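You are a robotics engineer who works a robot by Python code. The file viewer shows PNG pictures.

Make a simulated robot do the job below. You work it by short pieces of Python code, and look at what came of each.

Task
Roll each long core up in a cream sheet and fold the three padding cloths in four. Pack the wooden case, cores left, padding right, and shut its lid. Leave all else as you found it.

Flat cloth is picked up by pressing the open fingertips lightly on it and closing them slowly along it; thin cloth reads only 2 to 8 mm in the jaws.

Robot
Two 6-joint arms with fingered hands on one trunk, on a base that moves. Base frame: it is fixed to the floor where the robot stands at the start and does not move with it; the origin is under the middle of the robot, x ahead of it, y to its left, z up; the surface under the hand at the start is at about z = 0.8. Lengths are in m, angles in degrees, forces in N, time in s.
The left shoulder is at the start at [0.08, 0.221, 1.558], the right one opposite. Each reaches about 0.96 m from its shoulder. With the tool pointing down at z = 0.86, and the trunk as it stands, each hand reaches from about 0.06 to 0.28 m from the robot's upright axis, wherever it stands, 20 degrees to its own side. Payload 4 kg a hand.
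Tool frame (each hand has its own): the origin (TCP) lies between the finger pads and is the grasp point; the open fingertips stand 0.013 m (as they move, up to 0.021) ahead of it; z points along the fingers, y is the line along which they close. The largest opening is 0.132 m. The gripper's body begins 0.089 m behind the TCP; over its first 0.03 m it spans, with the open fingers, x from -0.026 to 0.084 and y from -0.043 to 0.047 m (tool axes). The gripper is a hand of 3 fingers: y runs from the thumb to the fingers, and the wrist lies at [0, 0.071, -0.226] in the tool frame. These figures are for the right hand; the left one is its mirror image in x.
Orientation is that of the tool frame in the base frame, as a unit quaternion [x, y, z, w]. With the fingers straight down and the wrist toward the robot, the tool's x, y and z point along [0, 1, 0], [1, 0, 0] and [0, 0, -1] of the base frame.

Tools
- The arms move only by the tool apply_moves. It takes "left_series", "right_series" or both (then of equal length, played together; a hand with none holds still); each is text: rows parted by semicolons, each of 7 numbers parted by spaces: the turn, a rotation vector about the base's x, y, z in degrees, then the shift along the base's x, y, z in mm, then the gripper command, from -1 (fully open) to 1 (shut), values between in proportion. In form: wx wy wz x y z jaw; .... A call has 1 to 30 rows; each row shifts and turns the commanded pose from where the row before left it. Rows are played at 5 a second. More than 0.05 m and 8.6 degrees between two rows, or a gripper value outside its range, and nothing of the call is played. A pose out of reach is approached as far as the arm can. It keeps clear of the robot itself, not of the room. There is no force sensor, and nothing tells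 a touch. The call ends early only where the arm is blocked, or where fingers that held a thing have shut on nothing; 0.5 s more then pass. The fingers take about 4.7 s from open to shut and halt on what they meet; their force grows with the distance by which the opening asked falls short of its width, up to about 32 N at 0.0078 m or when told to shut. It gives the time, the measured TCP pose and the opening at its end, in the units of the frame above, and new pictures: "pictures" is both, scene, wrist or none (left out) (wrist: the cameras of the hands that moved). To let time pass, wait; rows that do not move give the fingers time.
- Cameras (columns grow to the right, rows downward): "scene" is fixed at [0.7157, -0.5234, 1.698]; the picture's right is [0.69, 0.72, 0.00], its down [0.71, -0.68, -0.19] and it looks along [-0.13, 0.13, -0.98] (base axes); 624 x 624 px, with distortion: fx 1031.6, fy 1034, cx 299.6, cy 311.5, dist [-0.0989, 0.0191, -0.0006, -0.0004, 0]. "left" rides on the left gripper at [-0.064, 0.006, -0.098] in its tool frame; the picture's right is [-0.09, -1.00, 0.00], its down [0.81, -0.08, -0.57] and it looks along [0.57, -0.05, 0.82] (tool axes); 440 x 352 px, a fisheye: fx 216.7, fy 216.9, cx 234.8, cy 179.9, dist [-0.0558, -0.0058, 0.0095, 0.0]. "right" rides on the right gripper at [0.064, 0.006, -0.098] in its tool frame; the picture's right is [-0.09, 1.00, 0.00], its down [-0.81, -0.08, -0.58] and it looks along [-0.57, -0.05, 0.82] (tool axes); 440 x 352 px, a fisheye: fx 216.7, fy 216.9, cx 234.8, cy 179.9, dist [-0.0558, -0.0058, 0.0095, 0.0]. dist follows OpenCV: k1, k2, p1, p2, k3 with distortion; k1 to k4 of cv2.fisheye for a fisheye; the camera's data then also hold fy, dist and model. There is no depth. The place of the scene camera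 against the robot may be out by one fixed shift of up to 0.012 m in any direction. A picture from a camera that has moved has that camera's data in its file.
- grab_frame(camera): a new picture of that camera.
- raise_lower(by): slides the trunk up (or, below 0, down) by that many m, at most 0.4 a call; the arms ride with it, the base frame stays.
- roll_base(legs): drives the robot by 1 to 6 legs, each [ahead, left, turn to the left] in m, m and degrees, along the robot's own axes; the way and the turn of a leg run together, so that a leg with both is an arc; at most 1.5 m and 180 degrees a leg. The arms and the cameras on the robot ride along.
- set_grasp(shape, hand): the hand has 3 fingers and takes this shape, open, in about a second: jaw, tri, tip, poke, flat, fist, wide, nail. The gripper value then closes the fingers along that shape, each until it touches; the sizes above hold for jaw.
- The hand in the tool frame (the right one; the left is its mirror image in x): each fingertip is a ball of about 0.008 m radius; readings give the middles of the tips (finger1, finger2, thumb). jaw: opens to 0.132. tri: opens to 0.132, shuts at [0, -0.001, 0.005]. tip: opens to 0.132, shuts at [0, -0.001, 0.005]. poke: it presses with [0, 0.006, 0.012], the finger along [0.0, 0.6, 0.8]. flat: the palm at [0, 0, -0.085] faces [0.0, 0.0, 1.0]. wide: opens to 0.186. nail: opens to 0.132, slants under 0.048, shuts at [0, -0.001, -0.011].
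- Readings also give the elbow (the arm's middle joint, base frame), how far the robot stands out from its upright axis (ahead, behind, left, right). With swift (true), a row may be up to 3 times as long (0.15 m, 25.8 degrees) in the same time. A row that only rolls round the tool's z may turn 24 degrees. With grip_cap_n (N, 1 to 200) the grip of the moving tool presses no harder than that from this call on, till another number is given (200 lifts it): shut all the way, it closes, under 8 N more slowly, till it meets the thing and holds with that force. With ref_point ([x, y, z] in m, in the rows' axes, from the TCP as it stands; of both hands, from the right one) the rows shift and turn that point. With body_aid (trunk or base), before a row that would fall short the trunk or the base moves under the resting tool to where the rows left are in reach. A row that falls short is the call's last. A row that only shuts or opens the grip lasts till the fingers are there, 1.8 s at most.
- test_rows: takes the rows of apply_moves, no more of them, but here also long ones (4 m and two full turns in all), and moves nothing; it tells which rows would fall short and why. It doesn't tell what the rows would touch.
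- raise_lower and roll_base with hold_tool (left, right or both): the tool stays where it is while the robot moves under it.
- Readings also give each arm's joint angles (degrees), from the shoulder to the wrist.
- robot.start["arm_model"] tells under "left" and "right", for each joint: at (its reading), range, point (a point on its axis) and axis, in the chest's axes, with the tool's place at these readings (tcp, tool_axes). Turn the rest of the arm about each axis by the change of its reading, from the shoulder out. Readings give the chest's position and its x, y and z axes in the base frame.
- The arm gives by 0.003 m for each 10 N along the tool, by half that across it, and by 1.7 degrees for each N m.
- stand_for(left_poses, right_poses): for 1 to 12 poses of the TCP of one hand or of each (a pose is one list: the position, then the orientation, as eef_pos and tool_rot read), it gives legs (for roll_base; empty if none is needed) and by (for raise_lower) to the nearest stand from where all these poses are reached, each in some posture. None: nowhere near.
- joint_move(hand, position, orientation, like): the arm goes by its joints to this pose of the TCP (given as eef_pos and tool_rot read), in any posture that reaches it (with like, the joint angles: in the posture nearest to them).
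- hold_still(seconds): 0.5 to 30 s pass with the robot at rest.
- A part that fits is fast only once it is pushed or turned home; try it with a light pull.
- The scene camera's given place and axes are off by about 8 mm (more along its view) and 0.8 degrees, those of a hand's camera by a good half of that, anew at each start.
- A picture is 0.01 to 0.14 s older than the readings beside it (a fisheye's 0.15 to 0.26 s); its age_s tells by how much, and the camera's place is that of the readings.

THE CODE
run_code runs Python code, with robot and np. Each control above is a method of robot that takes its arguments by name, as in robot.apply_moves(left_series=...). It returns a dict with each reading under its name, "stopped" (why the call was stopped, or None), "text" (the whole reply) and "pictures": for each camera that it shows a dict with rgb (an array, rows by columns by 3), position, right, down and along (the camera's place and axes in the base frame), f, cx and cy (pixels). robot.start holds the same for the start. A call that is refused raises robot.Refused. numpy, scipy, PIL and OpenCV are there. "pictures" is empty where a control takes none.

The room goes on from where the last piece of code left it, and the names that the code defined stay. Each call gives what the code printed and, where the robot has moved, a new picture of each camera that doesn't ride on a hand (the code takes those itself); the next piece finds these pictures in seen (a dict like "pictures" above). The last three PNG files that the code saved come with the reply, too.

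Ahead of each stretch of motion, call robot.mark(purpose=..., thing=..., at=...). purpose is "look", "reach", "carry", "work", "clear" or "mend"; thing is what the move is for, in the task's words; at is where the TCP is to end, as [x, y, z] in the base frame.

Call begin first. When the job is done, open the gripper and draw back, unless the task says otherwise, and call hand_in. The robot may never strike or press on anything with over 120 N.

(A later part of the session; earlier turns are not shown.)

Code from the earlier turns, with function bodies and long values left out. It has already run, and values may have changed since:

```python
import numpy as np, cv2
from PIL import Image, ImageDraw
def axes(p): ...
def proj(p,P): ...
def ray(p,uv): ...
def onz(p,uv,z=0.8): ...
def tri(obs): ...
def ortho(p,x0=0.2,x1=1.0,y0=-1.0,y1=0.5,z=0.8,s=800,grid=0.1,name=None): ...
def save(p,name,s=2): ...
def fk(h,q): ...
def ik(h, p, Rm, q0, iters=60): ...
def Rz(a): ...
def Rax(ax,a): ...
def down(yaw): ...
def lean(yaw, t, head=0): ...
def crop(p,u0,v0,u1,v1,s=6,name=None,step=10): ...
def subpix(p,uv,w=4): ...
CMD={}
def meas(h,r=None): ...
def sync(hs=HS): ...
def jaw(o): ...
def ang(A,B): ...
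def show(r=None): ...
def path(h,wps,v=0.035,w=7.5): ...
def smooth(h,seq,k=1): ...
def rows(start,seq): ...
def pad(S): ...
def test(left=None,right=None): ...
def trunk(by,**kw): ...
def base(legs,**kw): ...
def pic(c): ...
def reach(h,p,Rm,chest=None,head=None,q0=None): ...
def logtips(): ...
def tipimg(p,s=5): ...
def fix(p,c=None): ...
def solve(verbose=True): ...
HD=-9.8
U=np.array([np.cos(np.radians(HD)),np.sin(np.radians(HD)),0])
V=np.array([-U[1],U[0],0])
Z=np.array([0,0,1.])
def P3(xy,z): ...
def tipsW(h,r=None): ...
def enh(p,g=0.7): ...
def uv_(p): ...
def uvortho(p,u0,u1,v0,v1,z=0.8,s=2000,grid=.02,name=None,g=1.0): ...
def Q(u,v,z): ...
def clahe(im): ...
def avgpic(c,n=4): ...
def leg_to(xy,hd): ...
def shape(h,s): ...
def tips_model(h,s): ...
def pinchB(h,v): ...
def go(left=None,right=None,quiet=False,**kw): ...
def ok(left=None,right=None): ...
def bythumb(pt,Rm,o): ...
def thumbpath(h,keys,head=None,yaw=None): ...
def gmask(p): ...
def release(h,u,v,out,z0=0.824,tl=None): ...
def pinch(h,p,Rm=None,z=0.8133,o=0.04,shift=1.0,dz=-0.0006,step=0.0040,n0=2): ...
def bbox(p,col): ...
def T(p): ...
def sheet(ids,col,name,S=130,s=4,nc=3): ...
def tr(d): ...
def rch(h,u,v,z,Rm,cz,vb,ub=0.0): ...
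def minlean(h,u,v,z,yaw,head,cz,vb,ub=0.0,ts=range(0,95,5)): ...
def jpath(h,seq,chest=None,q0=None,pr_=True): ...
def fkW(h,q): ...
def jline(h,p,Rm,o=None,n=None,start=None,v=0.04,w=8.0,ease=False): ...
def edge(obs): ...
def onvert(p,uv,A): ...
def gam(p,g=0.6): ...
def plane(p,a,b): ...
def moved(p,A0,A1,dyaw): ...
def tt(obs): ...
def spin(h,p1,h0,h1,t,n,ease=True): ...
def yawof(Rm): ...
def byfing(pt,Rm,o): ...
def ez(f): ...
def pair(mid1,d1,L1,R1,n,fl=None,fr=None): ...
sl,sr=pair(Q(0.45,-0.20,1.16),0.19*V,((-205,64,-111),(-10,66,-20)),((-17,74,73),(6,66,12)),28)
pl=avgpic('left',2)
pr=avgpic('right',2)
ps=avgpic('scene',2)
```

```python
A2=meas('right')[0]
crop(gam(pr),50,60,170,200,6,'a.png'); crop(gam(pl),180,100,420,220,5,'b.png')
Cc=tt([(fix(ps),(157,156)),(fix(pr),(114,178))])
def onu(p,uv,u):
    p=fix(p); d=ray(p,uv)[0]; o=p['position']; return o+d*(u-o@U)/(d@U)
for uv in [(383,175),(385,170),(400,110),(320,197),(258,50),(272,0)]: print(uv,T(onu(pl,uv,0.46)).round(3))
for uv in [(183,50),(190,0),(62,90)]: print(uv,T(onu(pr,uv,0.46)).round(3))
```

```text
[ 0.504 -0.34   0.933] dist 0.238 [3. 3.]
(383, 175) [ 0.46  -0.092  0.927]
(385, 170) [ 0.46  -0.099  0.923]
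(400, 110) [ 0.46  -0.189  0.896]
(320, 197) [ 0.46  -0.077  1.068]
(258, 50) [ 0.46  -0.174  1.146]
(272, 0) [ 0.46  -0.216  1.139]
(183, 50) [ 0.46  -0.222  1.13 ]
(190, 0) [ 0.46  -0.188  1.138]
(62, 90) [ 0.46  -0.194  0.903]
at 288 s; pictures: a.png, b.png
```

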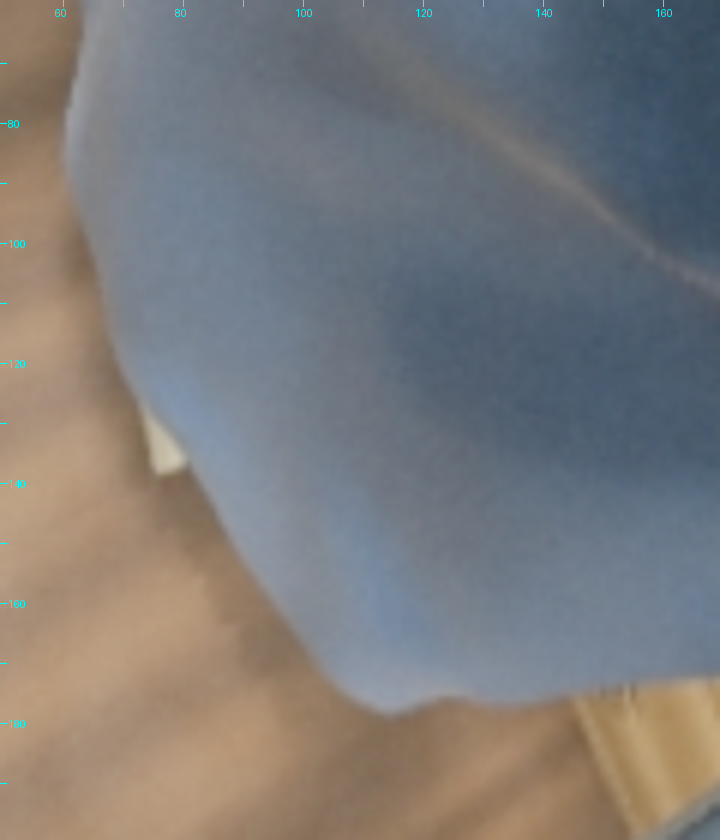

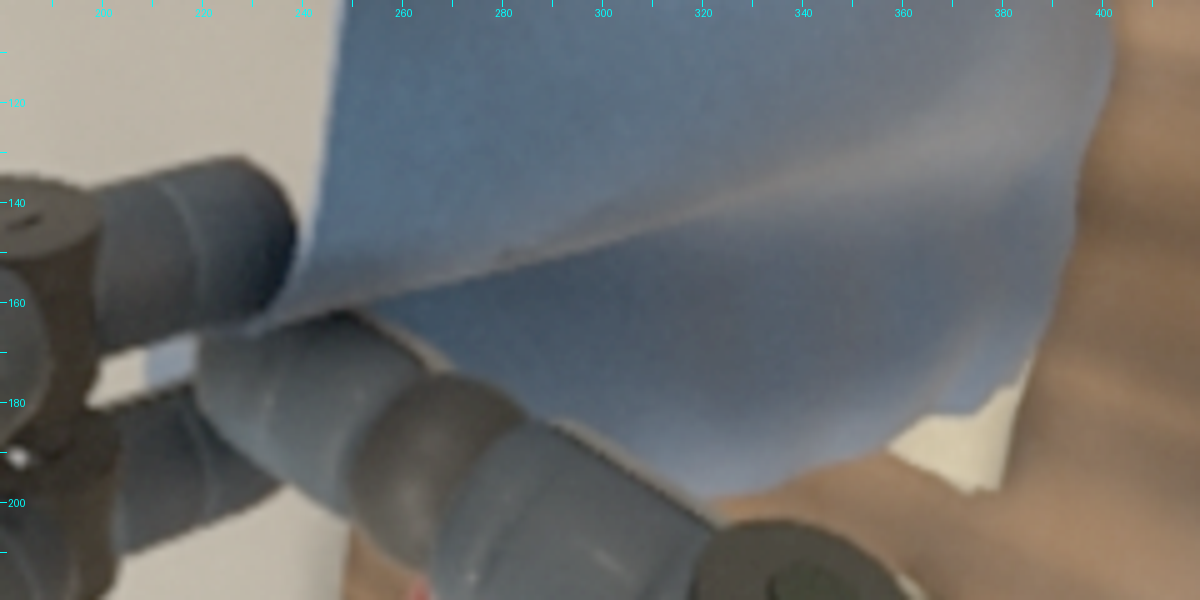

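```python
def both(keys,vm,w,yl=(-10,-20),yr=(6,12),first=None):
    """keys: (u,z,lean,rows[,vm,w,yawscale])"""
    wl,wr=[],[]
    for k in keys:
        u,z,t,n=k[:4]; m=k[4] if len(k)>4 else vm; ww=k[5] if len(k)>5 else w
        wl.append((Q(u,m+ww/2,z),lean(HD+yl[0],t,HD+yl[1]),None,n)); wr.append((Q(u,m-ww/2,z),lean(HD+yr[0],t,HD+yr[1]),None,n))
    return smooth('left',path('left',wl),2),smooth('right',path('right',wr),2)
sl,sr=both([(0.44,1.085,54,4),(0.40,1.045,48,3),(0.33,0.99,39,4),(0.255,0.952,32,5)],-0.185,0.195)
for h,s in (('left',sl),('right',sr)):
    j=jpath(h,s,pr_=False); print([np.round(q).astype(int).tolist() for q,e in j[::4]+j[-1:]],round(max(e for q,e in j),3))
if ok(sl,sr):
    robot.mark(purpose='work',thing='first fold of the blue padding cloth',at=sr[-1][0].tolist())
    go(sl,sr)
    pl=avgpic('left',2); pr=avgpic('right',2); ps=avgpic('scene',2); save(gam(pr,.7),'r.png'); save(gam(pl,.7),'l.png')
```

```text
[[-32, -17, 0, 130, 2, -89, 19], [-30, -17, 0, 124, 4, -93, 18], [-36, -22, 0, 121, 5, -94, 24], [-44, -25, 0, 118, 7, -93, 33], [-51, -27, 0, 116, 10, -92, 40]] 0.0
[[-1, -25, 0, 136, 8, -89, -6], [-6, -24, 0, 128, 5, -93, -2], [-8, -30, 0, 126, 4, -93, 1], [-13, -35, 0, 123, 4, -92, 5], [-17, -39, 0, 122, 5, -91, 9]] 0.0
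16 rows: every row is in reach
left fingertips at the last pose, as now bent (base frame): [[0.238, -0.143, 0.951], [0.244, -0.12, 0.949], [0.235, -0.129, 0.95]]
right fingertips at the last pose, as now bent (base frame): [[0.21, -0.31, 0.952], [0.21, -0.334, 0.95], [0.2, -0.321, 0.947]]
t 292.5 stopped None base [-0.0185, -0.1208, -10.2] chest z 1.575
left [ 0.2358 -0.1289  0.9515] err mm [-0.6  0.7 -0.5] ang 0.3 open 0.0005 q [-52, -28, 0, 117, 9, -91, 40]
right [ 0.2024 -0.3215  0.9533] err mm [-0.8  0.3  1.3] ang 0.2 open 0.0 q [-19, -40, 0, 123, 5, -90, 11]
at 293 s; pictures: scene, r.png, l.png
```

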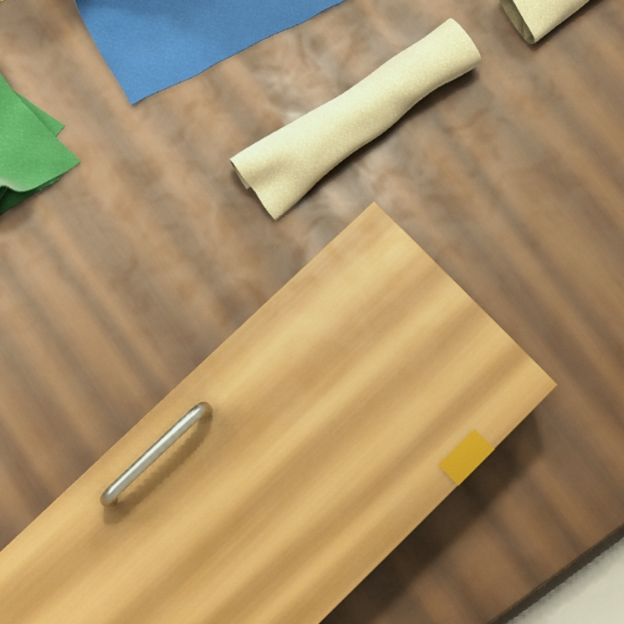

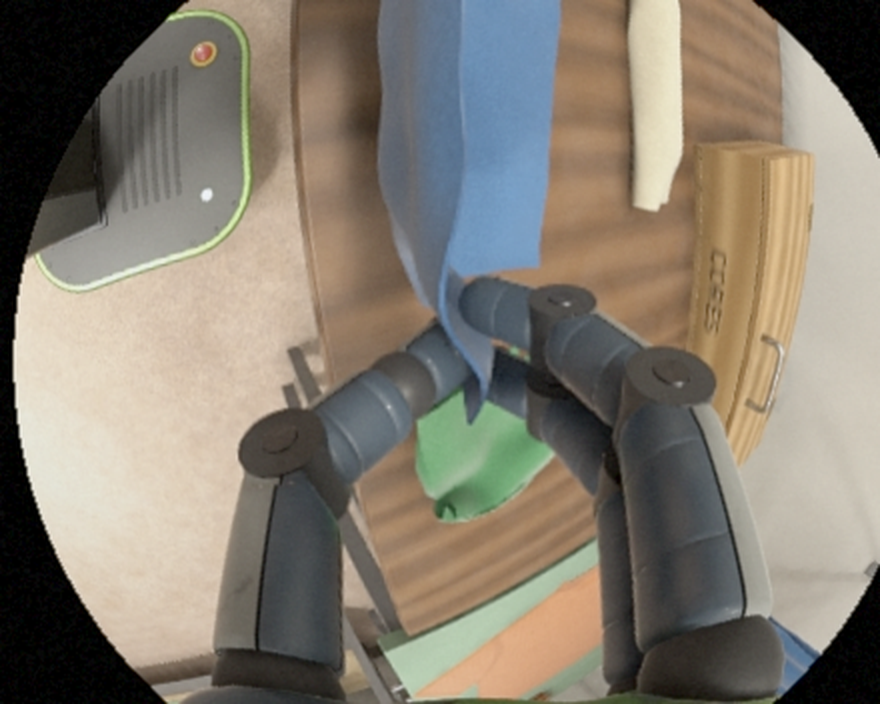

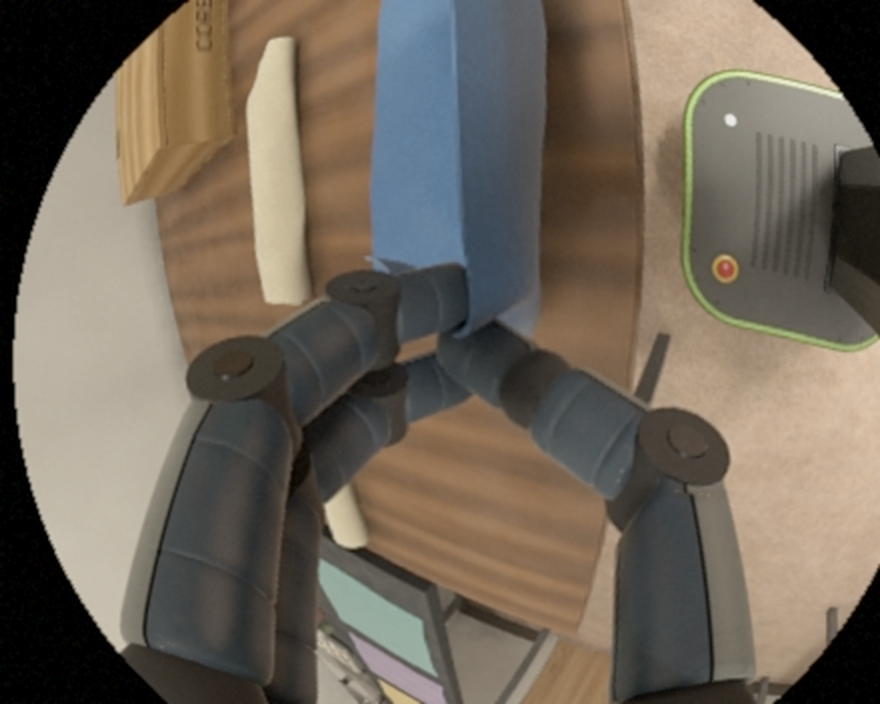

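```python
crop(gam(pl),160,100,290,200,7,'a.png')
Cc=onz(fix(ps),(133,104),0.803)[0]; print('C scene',T(Cc).round(3),'right',T(onz(fix(pr),(270,133.5),0.803)[0]).round(3),'edge',T(onz(fix(ps),(340,2),0.803)[0]).round(3),T(onz(fix(ps),(78,2),0.803)[0]).round(3))
for uv in [(186,128),(186,90),(190,10)]: print(T(onz(fix(pl),uv,0.803)[0]).round(3))
Pl,Rl=meas('left'); v=fix(pl); d=ray(v,(183,129))[0]
for t in np.arange(0.12,0.21,0.015):
    X=v['position']+t*d; print(round(t,3),T(X).round(3),np.linalg.norm(X-Pl).round(3),(Rl.T@(X-Pl)*1000).round(0))
print(T(Pl))
```

```text
C scene [ 0.401 -0.32   0.803] right [ 0.406 -0.321  0.803] edge [ 0.423 -0.103  0.803] [ 0.284 -0.309  0.803]
[ 0.427 -0.07   0.803]
[ 0.42  -0.128  0.803]
[ 0.408 -0.257  0.803]
0.12 [ 0.283 -0.108  0.953] 0.036 [-15.  28.  17.]
0.135 [ 0.294 -0.105  0.943] 0.044 [-9. 31. 31.]
0.15 [ 0.304 -0.102  0.932] 0.056 [-3. 34. 44.]
0.165 [ 0.315 -0.1    0.922] 0.068 [ 3. 37. 58.]
0.18 [ 0.325 -0.097  0.911] 0.082 [ 8. 40. 71.]
0.195 [ 0.335 -0.094  0.901] 0.096 [14. 43. 85.]
[ 0.25429919 -0.08688368  0.9515    ]
at 293 s; pictures: a.png
```

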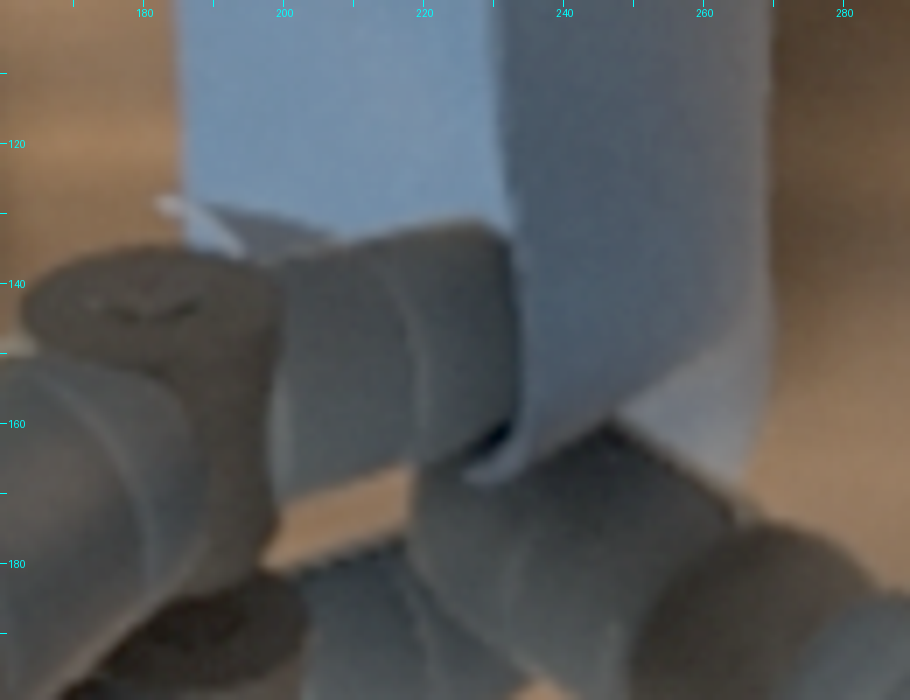

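```python
wl=[(Q(0.31,-0.094,0.94),lean(HD+5,27,HD-5),None,3),(Q(0.37,-0.100,0.912),lean(HD+20,18,HD+10),None,3),(Q(0.412,-0.103,0.878),lean(HD+32,12,HD+25),None,3)]
wr=[(Q(0.30,-0.289,0.94),lean(HD+2,28,HD+8),None,3),(Q(0.352,-0.294,0.912),lean(HD-2,21,HD+4),None,3),(Q(0.388,-0.297,0.875),lean(HD-5,14,HD),None,3)]
sl,sr=smooth('left',path('left',wl),2),smooth('right',path('right',wr),2)
for h,s in (('left',sl),('right',sr)):
    j=jpath(h,s,pr_=False); print([np.round(q).astype(int).tolist() for q,e in j[::4]+j[-1:]],round(max(e for q,e in j),3))
if ok(sl,sr):
    robot.mark(purpose='work',thing='first fold of the blue padding cloth',at=sr[-1][0].tolist())
    go(sl,sr)
    pl=avgpic('left',2); pr=avgpic('right',2); ps=avgpic('scene',2); save(gam(pr,.7),'r.png'); save(gam(pl,.7),'l.png')
```

```text
[[-48, -24, 0, 114, 11, -94, 42], [-36, -9, 0, 98, 18, -99, 51], [-28, 5, 0, 76, 25, -94, 59], [-28, 5, 0, 76, 25, -94, 59]] 0.0
[[-15, -36, 0, 120, 5, -93, 8], [-9, -21, 0, 108, 5, -103, 9], [-7, -6, 0, 87, 6, -107, 11], [-7, -6, 0, 87, 6, -107, 11]] 0.0
9 rows: every row is in reach
left fingertips at the last pose, as now bent (base frame): [[0.398, -0.181, 0.875], [0.387, -0.159, 0.875], [0.387, -0.172, 0.877]]
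right fingertips at the last pose, as now bent (base frame): [[0.341, -0.348, 0.873], [0.335, -0.372, 0.871], [0.327, -0.357, 0.871]]
t 295.6 stopped None base [-0.0185, -0.1208, -10.2] chest z 1.575
left [ 0.3895 -0.1714  0.8767] err mm [ 1.   0.2 -1.3] ang 0.3 open 0.0005 q [-28, 3, 0, 78, 25, -94, 59]
right [ 0.333  -0.3588  0.8759] err mm [ 1.2 -0.1  0.9] ang 0.2 open 0.0 q [-7, -7, 0, 89, 6, -107, 12]
at 296 s; pictures: scene, r.png, l.png
```

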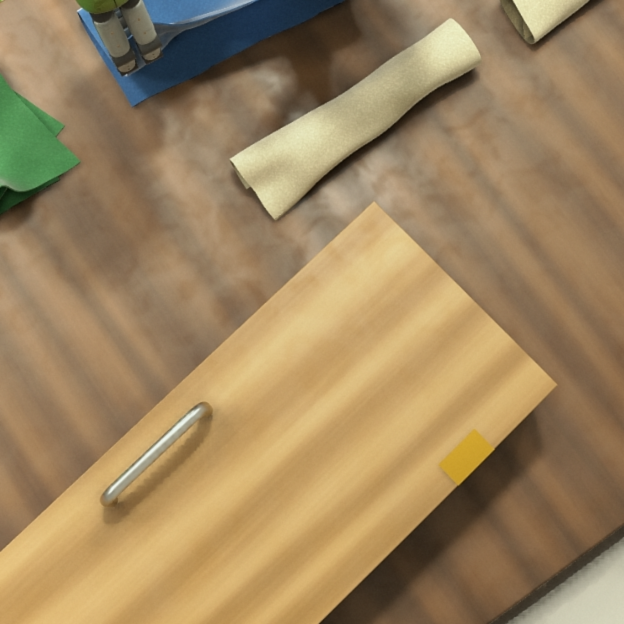

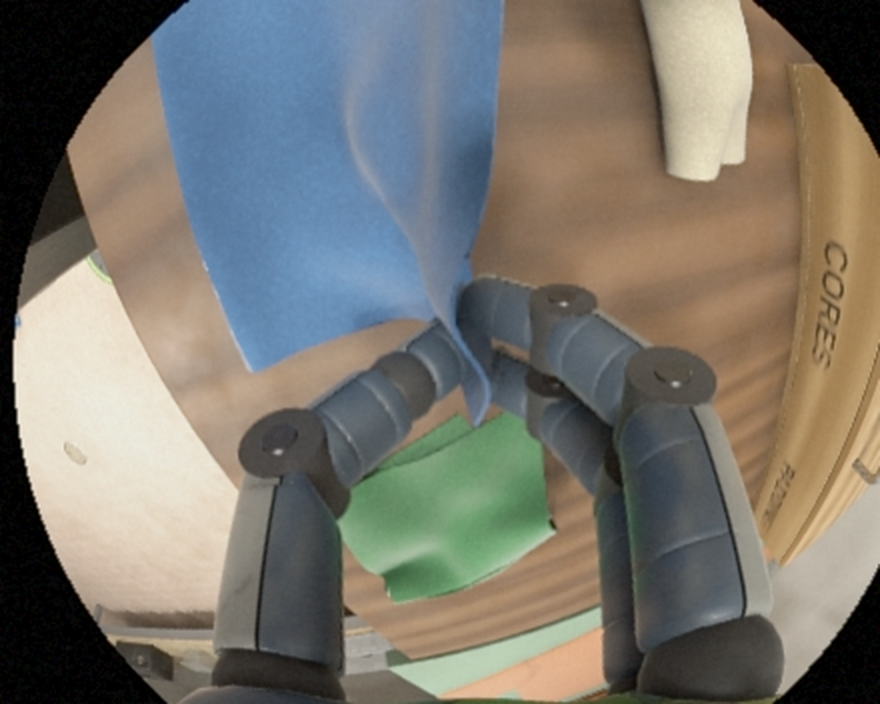

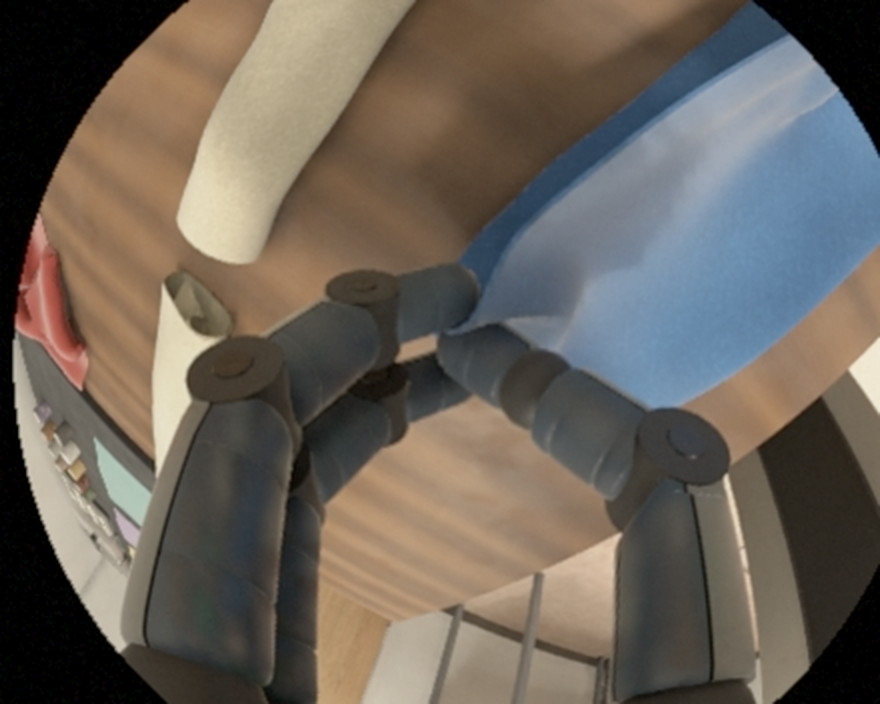

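```python
pl=avgpic('left',5); crop(gam(pl,.6),190,80,340,210,7,'a.png')
Pl,Rl=meas('left'); v=fix(pl)
for dd in [(0,0,-0.055),(0.02,0,-0.05),(0,0.02,-0.05),(0,-0.02,-0.05),(-0.02,0,-0.05),(0.02,0.02,-0.045),(-0.02,0.02,-0.045),(0,0.04,-0.04)]:
    print(dd,proj(v,Pl+dd[0]*U+dd[1]*V+dd[2]*Z).round(0))
print('B',proj(v,Q(0.43,-0.045,0.803)).round(0))
uvortho(pl,0.22,0.5,-0.3,0.05,z=0.805,s=2500,grid=.02,name='o.png')
crop(gam(avgpic('scene',3)),60,0,360,120,4,'b.png')
```

```text
(0, 0, -0.055) [248. 133.]
(0.02, 0, -0.05) [224. 118.]
(0, 0.02, -0.05) [230. 154.]
(0, -0.02, -0.05) [265. 115.]
(-0.02, 0, -0.05) [268. 153.]
(0.02, 0.02, -0.045) [207. 140.]
(-0.02, 0.02, -0.045) [250. 173.]
(0, 0.04, -0.04) [212. 177.]
B [198. 158.]
at 296 s; pictures: a.png, o.png, b.png
```

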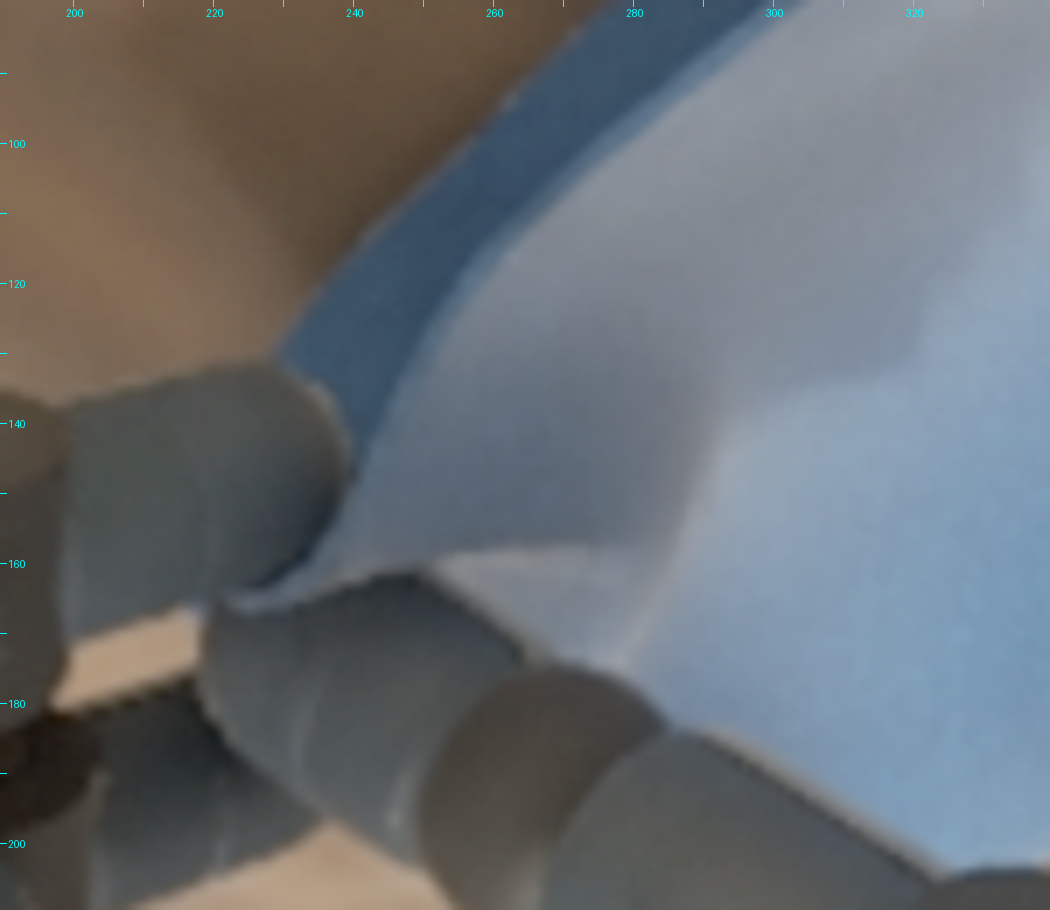

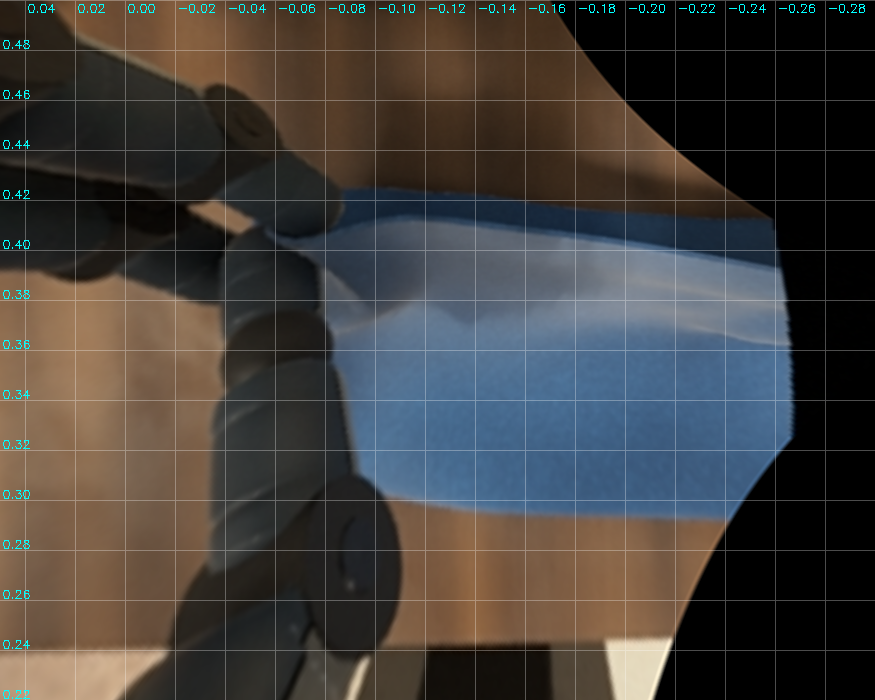

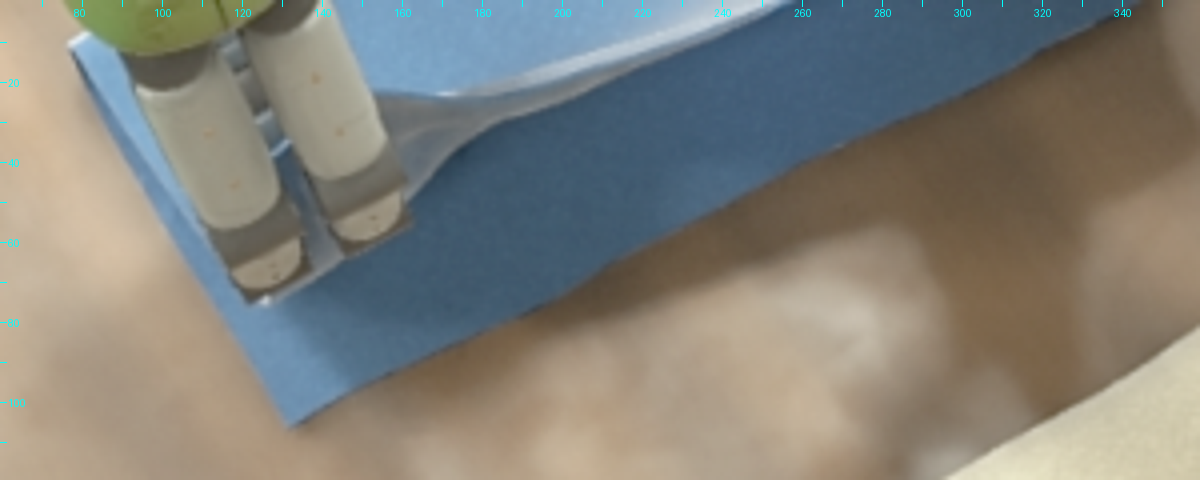

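```python
print(T(onz(fix(ps),(77,11),0.809)[0]).round(3))
def LR(u,z,t,n,yl=40,dv=0.0):
    return (Q(u+0.020,-0.100+dv,z+0.002),lean(HD+yl,t,HD+10),None,n),(Q(u,-0.294+dv,z),lean(HD-4,t,HD),None,n)
keys=[LR(0.345,0.925,22,3),LR(0.285,0.953,29,3,dv=0.005),LR(0.243,0.935,28,3,dv=0.01),LR(0.243,0.918,26,2,dv=0.01),LR(0.30,0.912,22,3,dv=0.004),LR(0.355,0.882,15,3,45,-0.003),LR(0.385,0.852,8,2,45,-0.006)]
sl,sr=smooth('left',path('left',[k[0] for k in keys]),1),smooth('right',path('right',[k[1] for k in keys]),1)
for h,s in (('left',sl),('right',sr)):
    j=jpath(h,s,pr_=False); print([np.round(q).astype(int).tolist() for q,e in j[::4]+j[-1:]],round(max(e for q,e in j),3))
if ok(sl,sr):
    robot.mark(purpose='mend',thing='first fold of the blue padding cloth',at=sr[-1][0].tolist())
    go(sl,sr)
    pl=avgpic('left',2); pr=avgpic('right',2); ps=avgpic('scene',2); save(gam(pr,.7),'r.png'); save(gam(pl,.7),'l.png')
    A=[uvortho(p,0.22,0.5,-0.36,0.02,z=0.806,s=2000,grid=.02) for p in (pl,pr)]; Image.fromarray(np.hstack(A)).save('o.png')
```

```text
[ 0.295 -0.315  0.809]
[[-30, -1, 0, 86, 25, -92, 62], [-41, -18, 0, 109, 19, -82, 76], [-52, -25, 0, 112, 16, -74, 84], [-42, -20, 0, 105, 22, -79, 75], [-30, -6, 0, 89, 29, -83, 68], [-25, 3, 0, 73, 33, -86, 64]] 0.0
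[[-7, -11, 0, 95, 6, -107, 12], [-13, -28, 0, 116, 6, -100, 17], [-22, -37, 0, 119, 7, -92, 24], [-15, -29, 0, 112, 7, -98, 18], [-8, -12, 0, 94, 6, -107, 12], [-6, -2, 0, 79, 6, -108, 10]] 0.0
19 rows: every row is in reach
left fingertips at the last pose, as now bent (base frame): [[0.393, -0.18, 0.851], [0.377, -0.162, 0.849], [0.379, -0.175, 0.853]]
right fingertips at the last pose, as now bent (base frame): [[0.337, -0.351, 0.849], [0.331, -0.374, 0.848], [0.324, -0.36, 0.848]]
t 300.1 stopped None base [-0.0185, -0.1208, -10.2] chest z 1.575
left [ 0.3804 -0.1734  0.8534] err mm [-0.6 -0.  -0.6] ang 0.5 open 0.0006 q [-25, 2, 0, 74, 33, -86, 64]
right [ 0.3281 -0.3609  0.8532] err mm [-0.2  0.3  1.2] ang 0.3 open 0.0 q [-6, -3, 0, 80, 6, -109, 10]
at 300 s; pictures: scene, r.png, l.png, o.png
```

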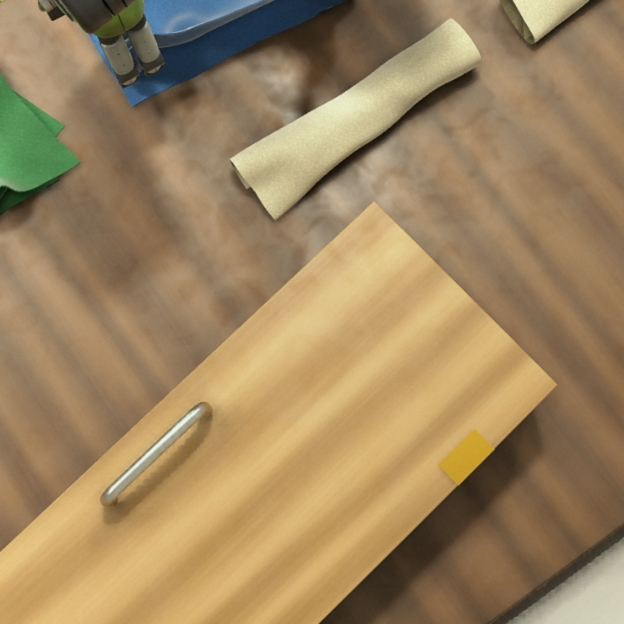

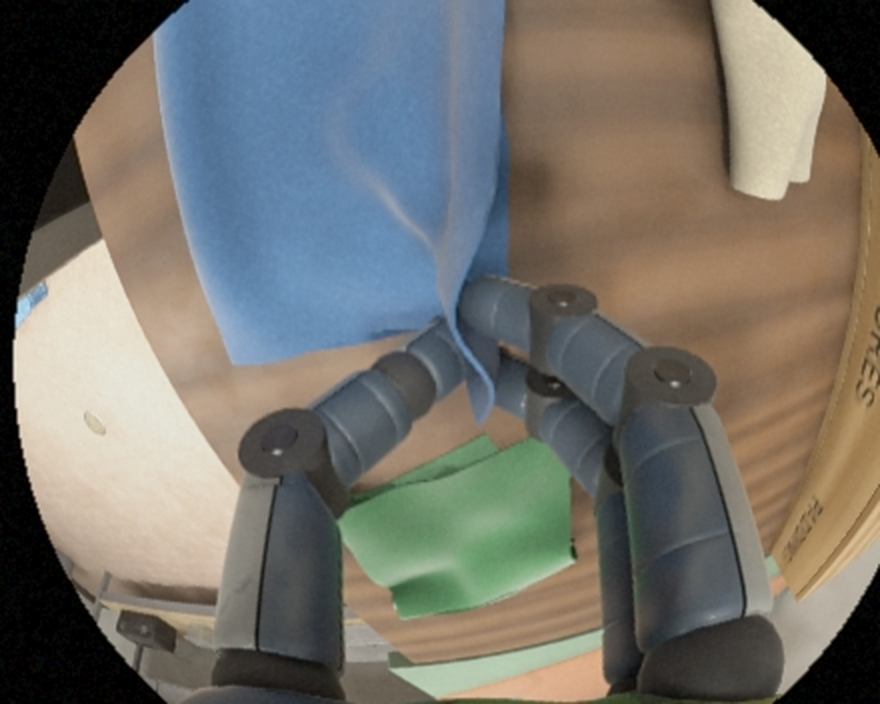

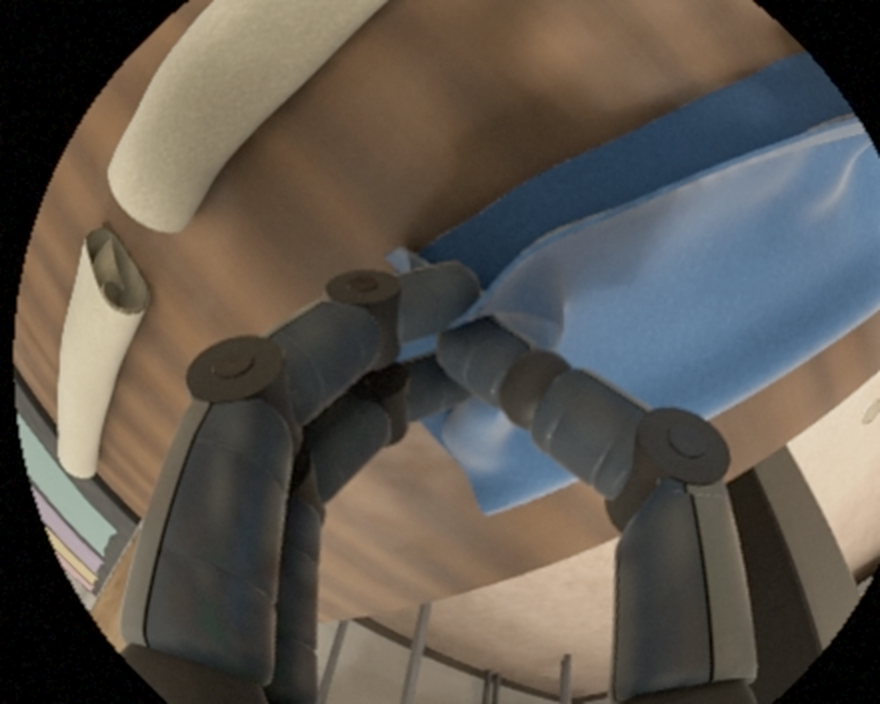

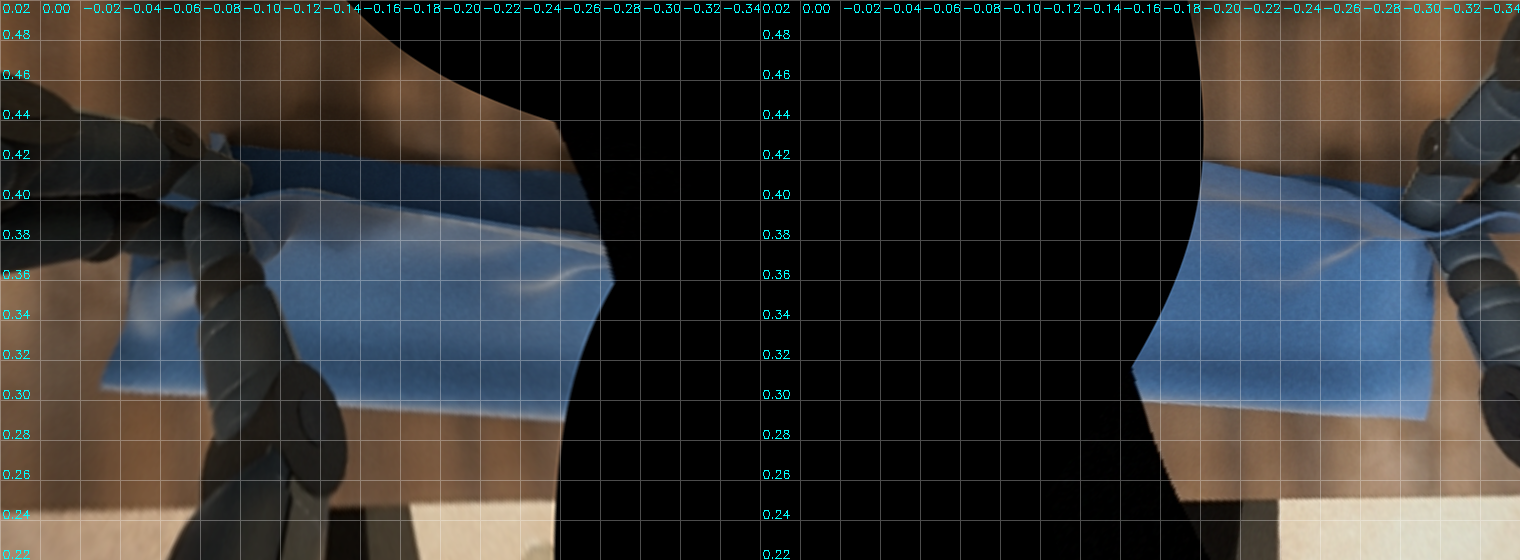

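```python
Rl1=lean(HD+35,3,HD+10); Rr1=lean(HD-4,3,HD)
def rel(h,p,Rm,up,Rup,n=3):
    y=Rm[:,1]*[1,1,0]; y/=np.linalg.norm(y)
    return path(h,[(P3(p,0.836),Rm,0.0,2),(P3(p,0.823),None,0.0,2),(P3(p+0.009*y,0.823),None,0.02,4),(P3(p+0.014*y,0.84),None,None,2),(up,Rup,0.03,n)])
sl=rel('left',Q(0.411,-0.108,0),Rl1,Q(0.41,-0.07,0.90),lean(HD+30,20,HD+10))
sr=rel('right',Q(0.394,-0.302,0),Rr1,Q(0.39,-0.32,0.90),lean(HD-4,22,HD))
if ok(sl,sr):
    robot.mark(purpose='work',thing='first fold of the blue padding cloth',at=Q(0.394,-0.302,0.823).tolist())
    go(sl[:8],sr[:8],quiet=True) if False else None
    go(sl,sr)
    pl=avgpic('left',2); pr=avgpic('right',2); ps=avgpic('scene',2); save(gam(pr,.7),'r.png'); save(gam(pl,.7),'l.png')
    A=[uvortho(p,0.22,0.5,-0.36,0.02,z=0.806,s=2000,grid=.02) for p in (pl,pr)]; Image.fromarray(np.hstack(A)).save('o.png')
```

```text
13 rows: every row is in reach
left fingertips at the last pose, as now bent (base frame): [[0.402, -0.148, 0.898], [0.392, -0.126, 0.896], [0.39, -0.139, 0.898]]
right fingertips at the last pose, as now bent (base frame): [[0.339, -0.372, 0.899], [0.334, -0.395, 0.897], [0.327, -0.381, 0.895]]
t 304.2 stopped None base [-0.0185, -0.1208, -10.2] chest z 1.575
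left [ 0.3917 -0.1381  0.8993] err mm [-0.4  0.7 -0.7] ang 0.1 open 0.0298 q [-26, -5, 0, 91, 21, -93, 53]
right [ 0.3294 -0.3814  0.901 ] err mm [-0.4  0.3  1. ] ang 0.2 open 0.0295 q [-4, -13, 0, 99, 4, -104, 7]
at 304 s; pictures: scene, r.png, l.png, o.png
```

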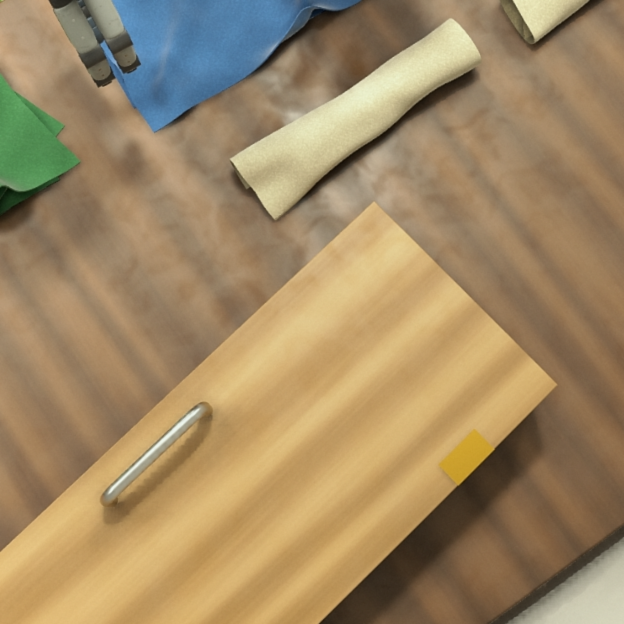

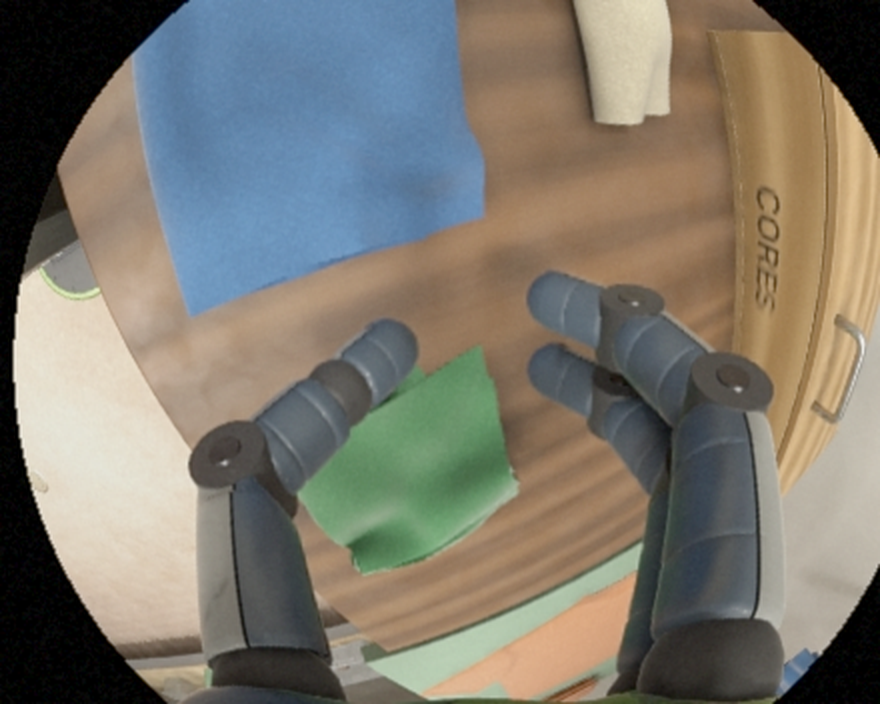

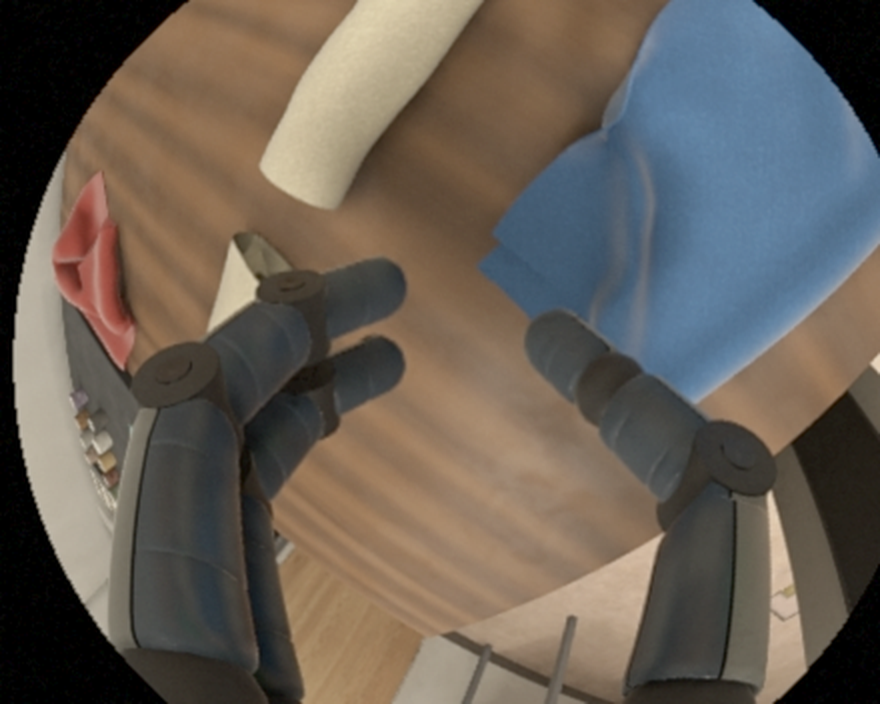

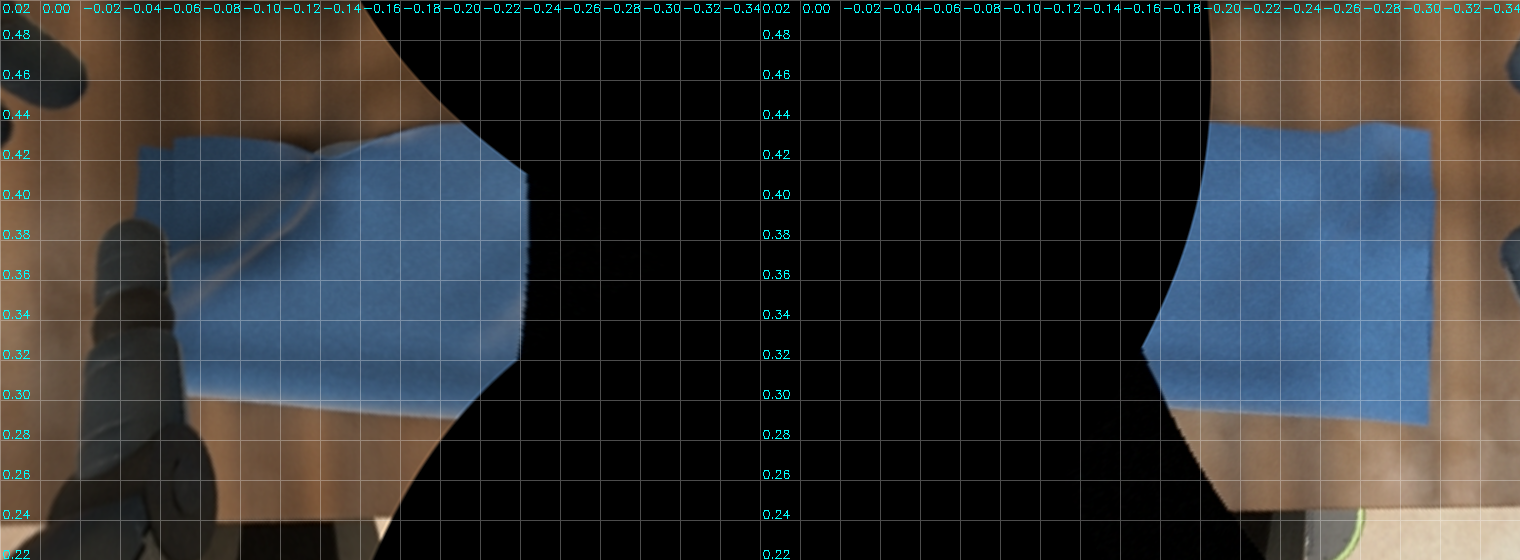

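```python
RP=lean(HD-93,0,HD); pm=Q(0.358,-0.178,0)
s0=smooth('right',jline('right',P3(pm,0.85),RP,0.056,n=12),1)
save_cmd=CMD['right']; CMD['right']=list(s0[-1])
s1=path('right',[(P3(pm,0.826),RP,0.056,2)]); CMD['right']=list(s1[-1])
s2=pinch('right',pm,RP,z=0.8134,o=0.056,shift=0.0,n0=1); CMD['right']=save_cmd
sr=s0+s1+s2
sl=smooth('left',jline('left',Q(0.42,0.06,0.95),lean(HD-20,36,HD-15),0.035,n=10),1)
print(min(s[0][2] for s in s0),len(sr))
if ok(sl,sr):
    robot.mark(purpose='reach',thing='middle of the blue padding cloth',at=P3(pm,0.8134).tolist())
    go(sl,s0+s1,quiet=True); go(None,s2,grip_cap_n=18)
    pr=avgpic('right',2); save(gam(pr,.7),'r.png')
```

```text
0.85 34
34 rows: every row is in reach
left fingertips at the last pose, as now bent (base frame): [[0.437, -0.033, 0.958], [0.448, -0.012, 0.959], [0.409, -0.003, 0.932]]
right fingertips at the last pose, as now bent (base frame): [[0.329, -0.261, 0.809], [0.306, -0.256, 0.809], [0.328, -0.213, 0.81]]
Traceback (most recent call last):
  File "code138", line 11, in <module>
    go(sl,s0+s1,quiet=True); go(None,s2,grip_cap_n=18)
    ~~^^^^^^^^^^^^^^^^^^^^^
  File "code50", line 6, in go
    r=robot.apply_moves(**{h+'_series':rows(CMD[h],s[a:a+30]) for h,s in S.items()},**kw)
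Refused: row 11 steps farther than a row can; nothing moved
at 304 s; pictures: scene
```

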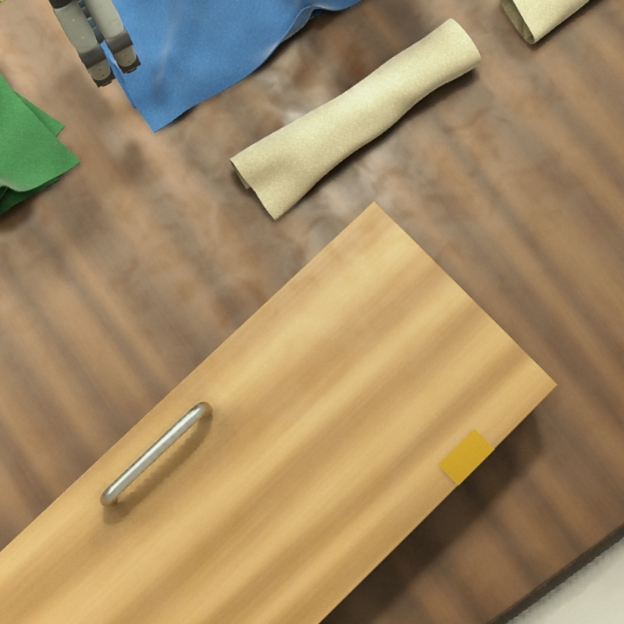

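```python
def chain(h,*fs):
    keep=CMD[h]; out=[]
    try:
        for f in fs:
            s=f(); out+=s; CMD[h]=list(s[-1])
    finally: CMD[h]=keep
    return out
sA=chain('right',lambda:smooth('right',jline('right',P3(pm,0.85),RP,0.056),1),lambda:path('right',[(P3(pm,0.826),RP,0.056,2)]))
print(len(sA),[T(s[0]).round(3).tolist() for s in sA])
if ok(sl,sA):
    robot.mark(purpose='reach',thing='middle of the blue padding cloth',at=P3(pm,0.8134).tolist())
    go(sl,sA); pr0_=avgpic('right',2)
    go(None,pinch('right',pm,RP,z=0.8134,o=0.056,shift=0.0,n0=1),grip_cap_n=18)
    pr=avgpic('right',2); save(gam(pr,.7),'r.png'); save(gam(pr0_,.7),'a.png')
```

```text
16 [[0.396, -0.313, 0.896], [0.4, -0.305, 0.892], [0.404, -0.298, 0.889], [0.405, -0.29, 0.885], [0.406, -0.282, 0.881], [0.405, -0.273, 0.877], [0.402, -0.264, 0.873], [0.399, -0.254, 0.868], [0.394, -0.243, 0.864], [0.388, -0.232, 0.861], [0.382, -0.22, 0.857], [0.374, -0.207, 0.854], [0.366, -0.193, 0.852], [0.358, -0.178, 0.85], [0.358, -0.178, 0.838], [0.358, -0.178, 0.826]]
16 rows: every row is in reach
left fingertips at the last pose, as now bent (base frame): [[0.437, -0.033, 0.958], [0.448, -0.012, 0.959], [0.409, -0.003, 0.932]]
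right fingertips at the last pose, as now bent (base frame): [[0.329, -0.262, 0.822], [0.306, -0.256, 0.822], [0.328, -0.213, 0.823]]
t 308.6 stopped None base [-0.0185, -0.1208, -10.2] chest z 1.575
left [ 0.4239 -0.0115  0.9487] err mm [-0.2  0.9 -1.3] ang 0.3 open 0.0343 q [-6, -18, 0, 109, -4, -94, -13]
right [ 0.3224 -0.2365  0.8266] err mm [-0.1 -0.2  0.6] ang 0.3 open 0.0547 q [-19, -9, 0, 80, 43, -62, 94]
t 315.0 stopped None base [-0.0185, -0.1208, -10.2] chest z 1.575
left [ 0.4243 -0.0123  0.9491] err mm [ 0.2  0.1 -0.9] ang 0.3 open 0.0343 q [-6, -18, 0, 109, -4, -94, -13]
right [ 0.3228 -0.2362  0.8142] err mm [0.3 0.1 1.4] ang 0.3 open 0.0058 q [-19, -8, 0, 77, 44, -60, 92]
at 315 s; pictures: scene, r.png, a.png
```

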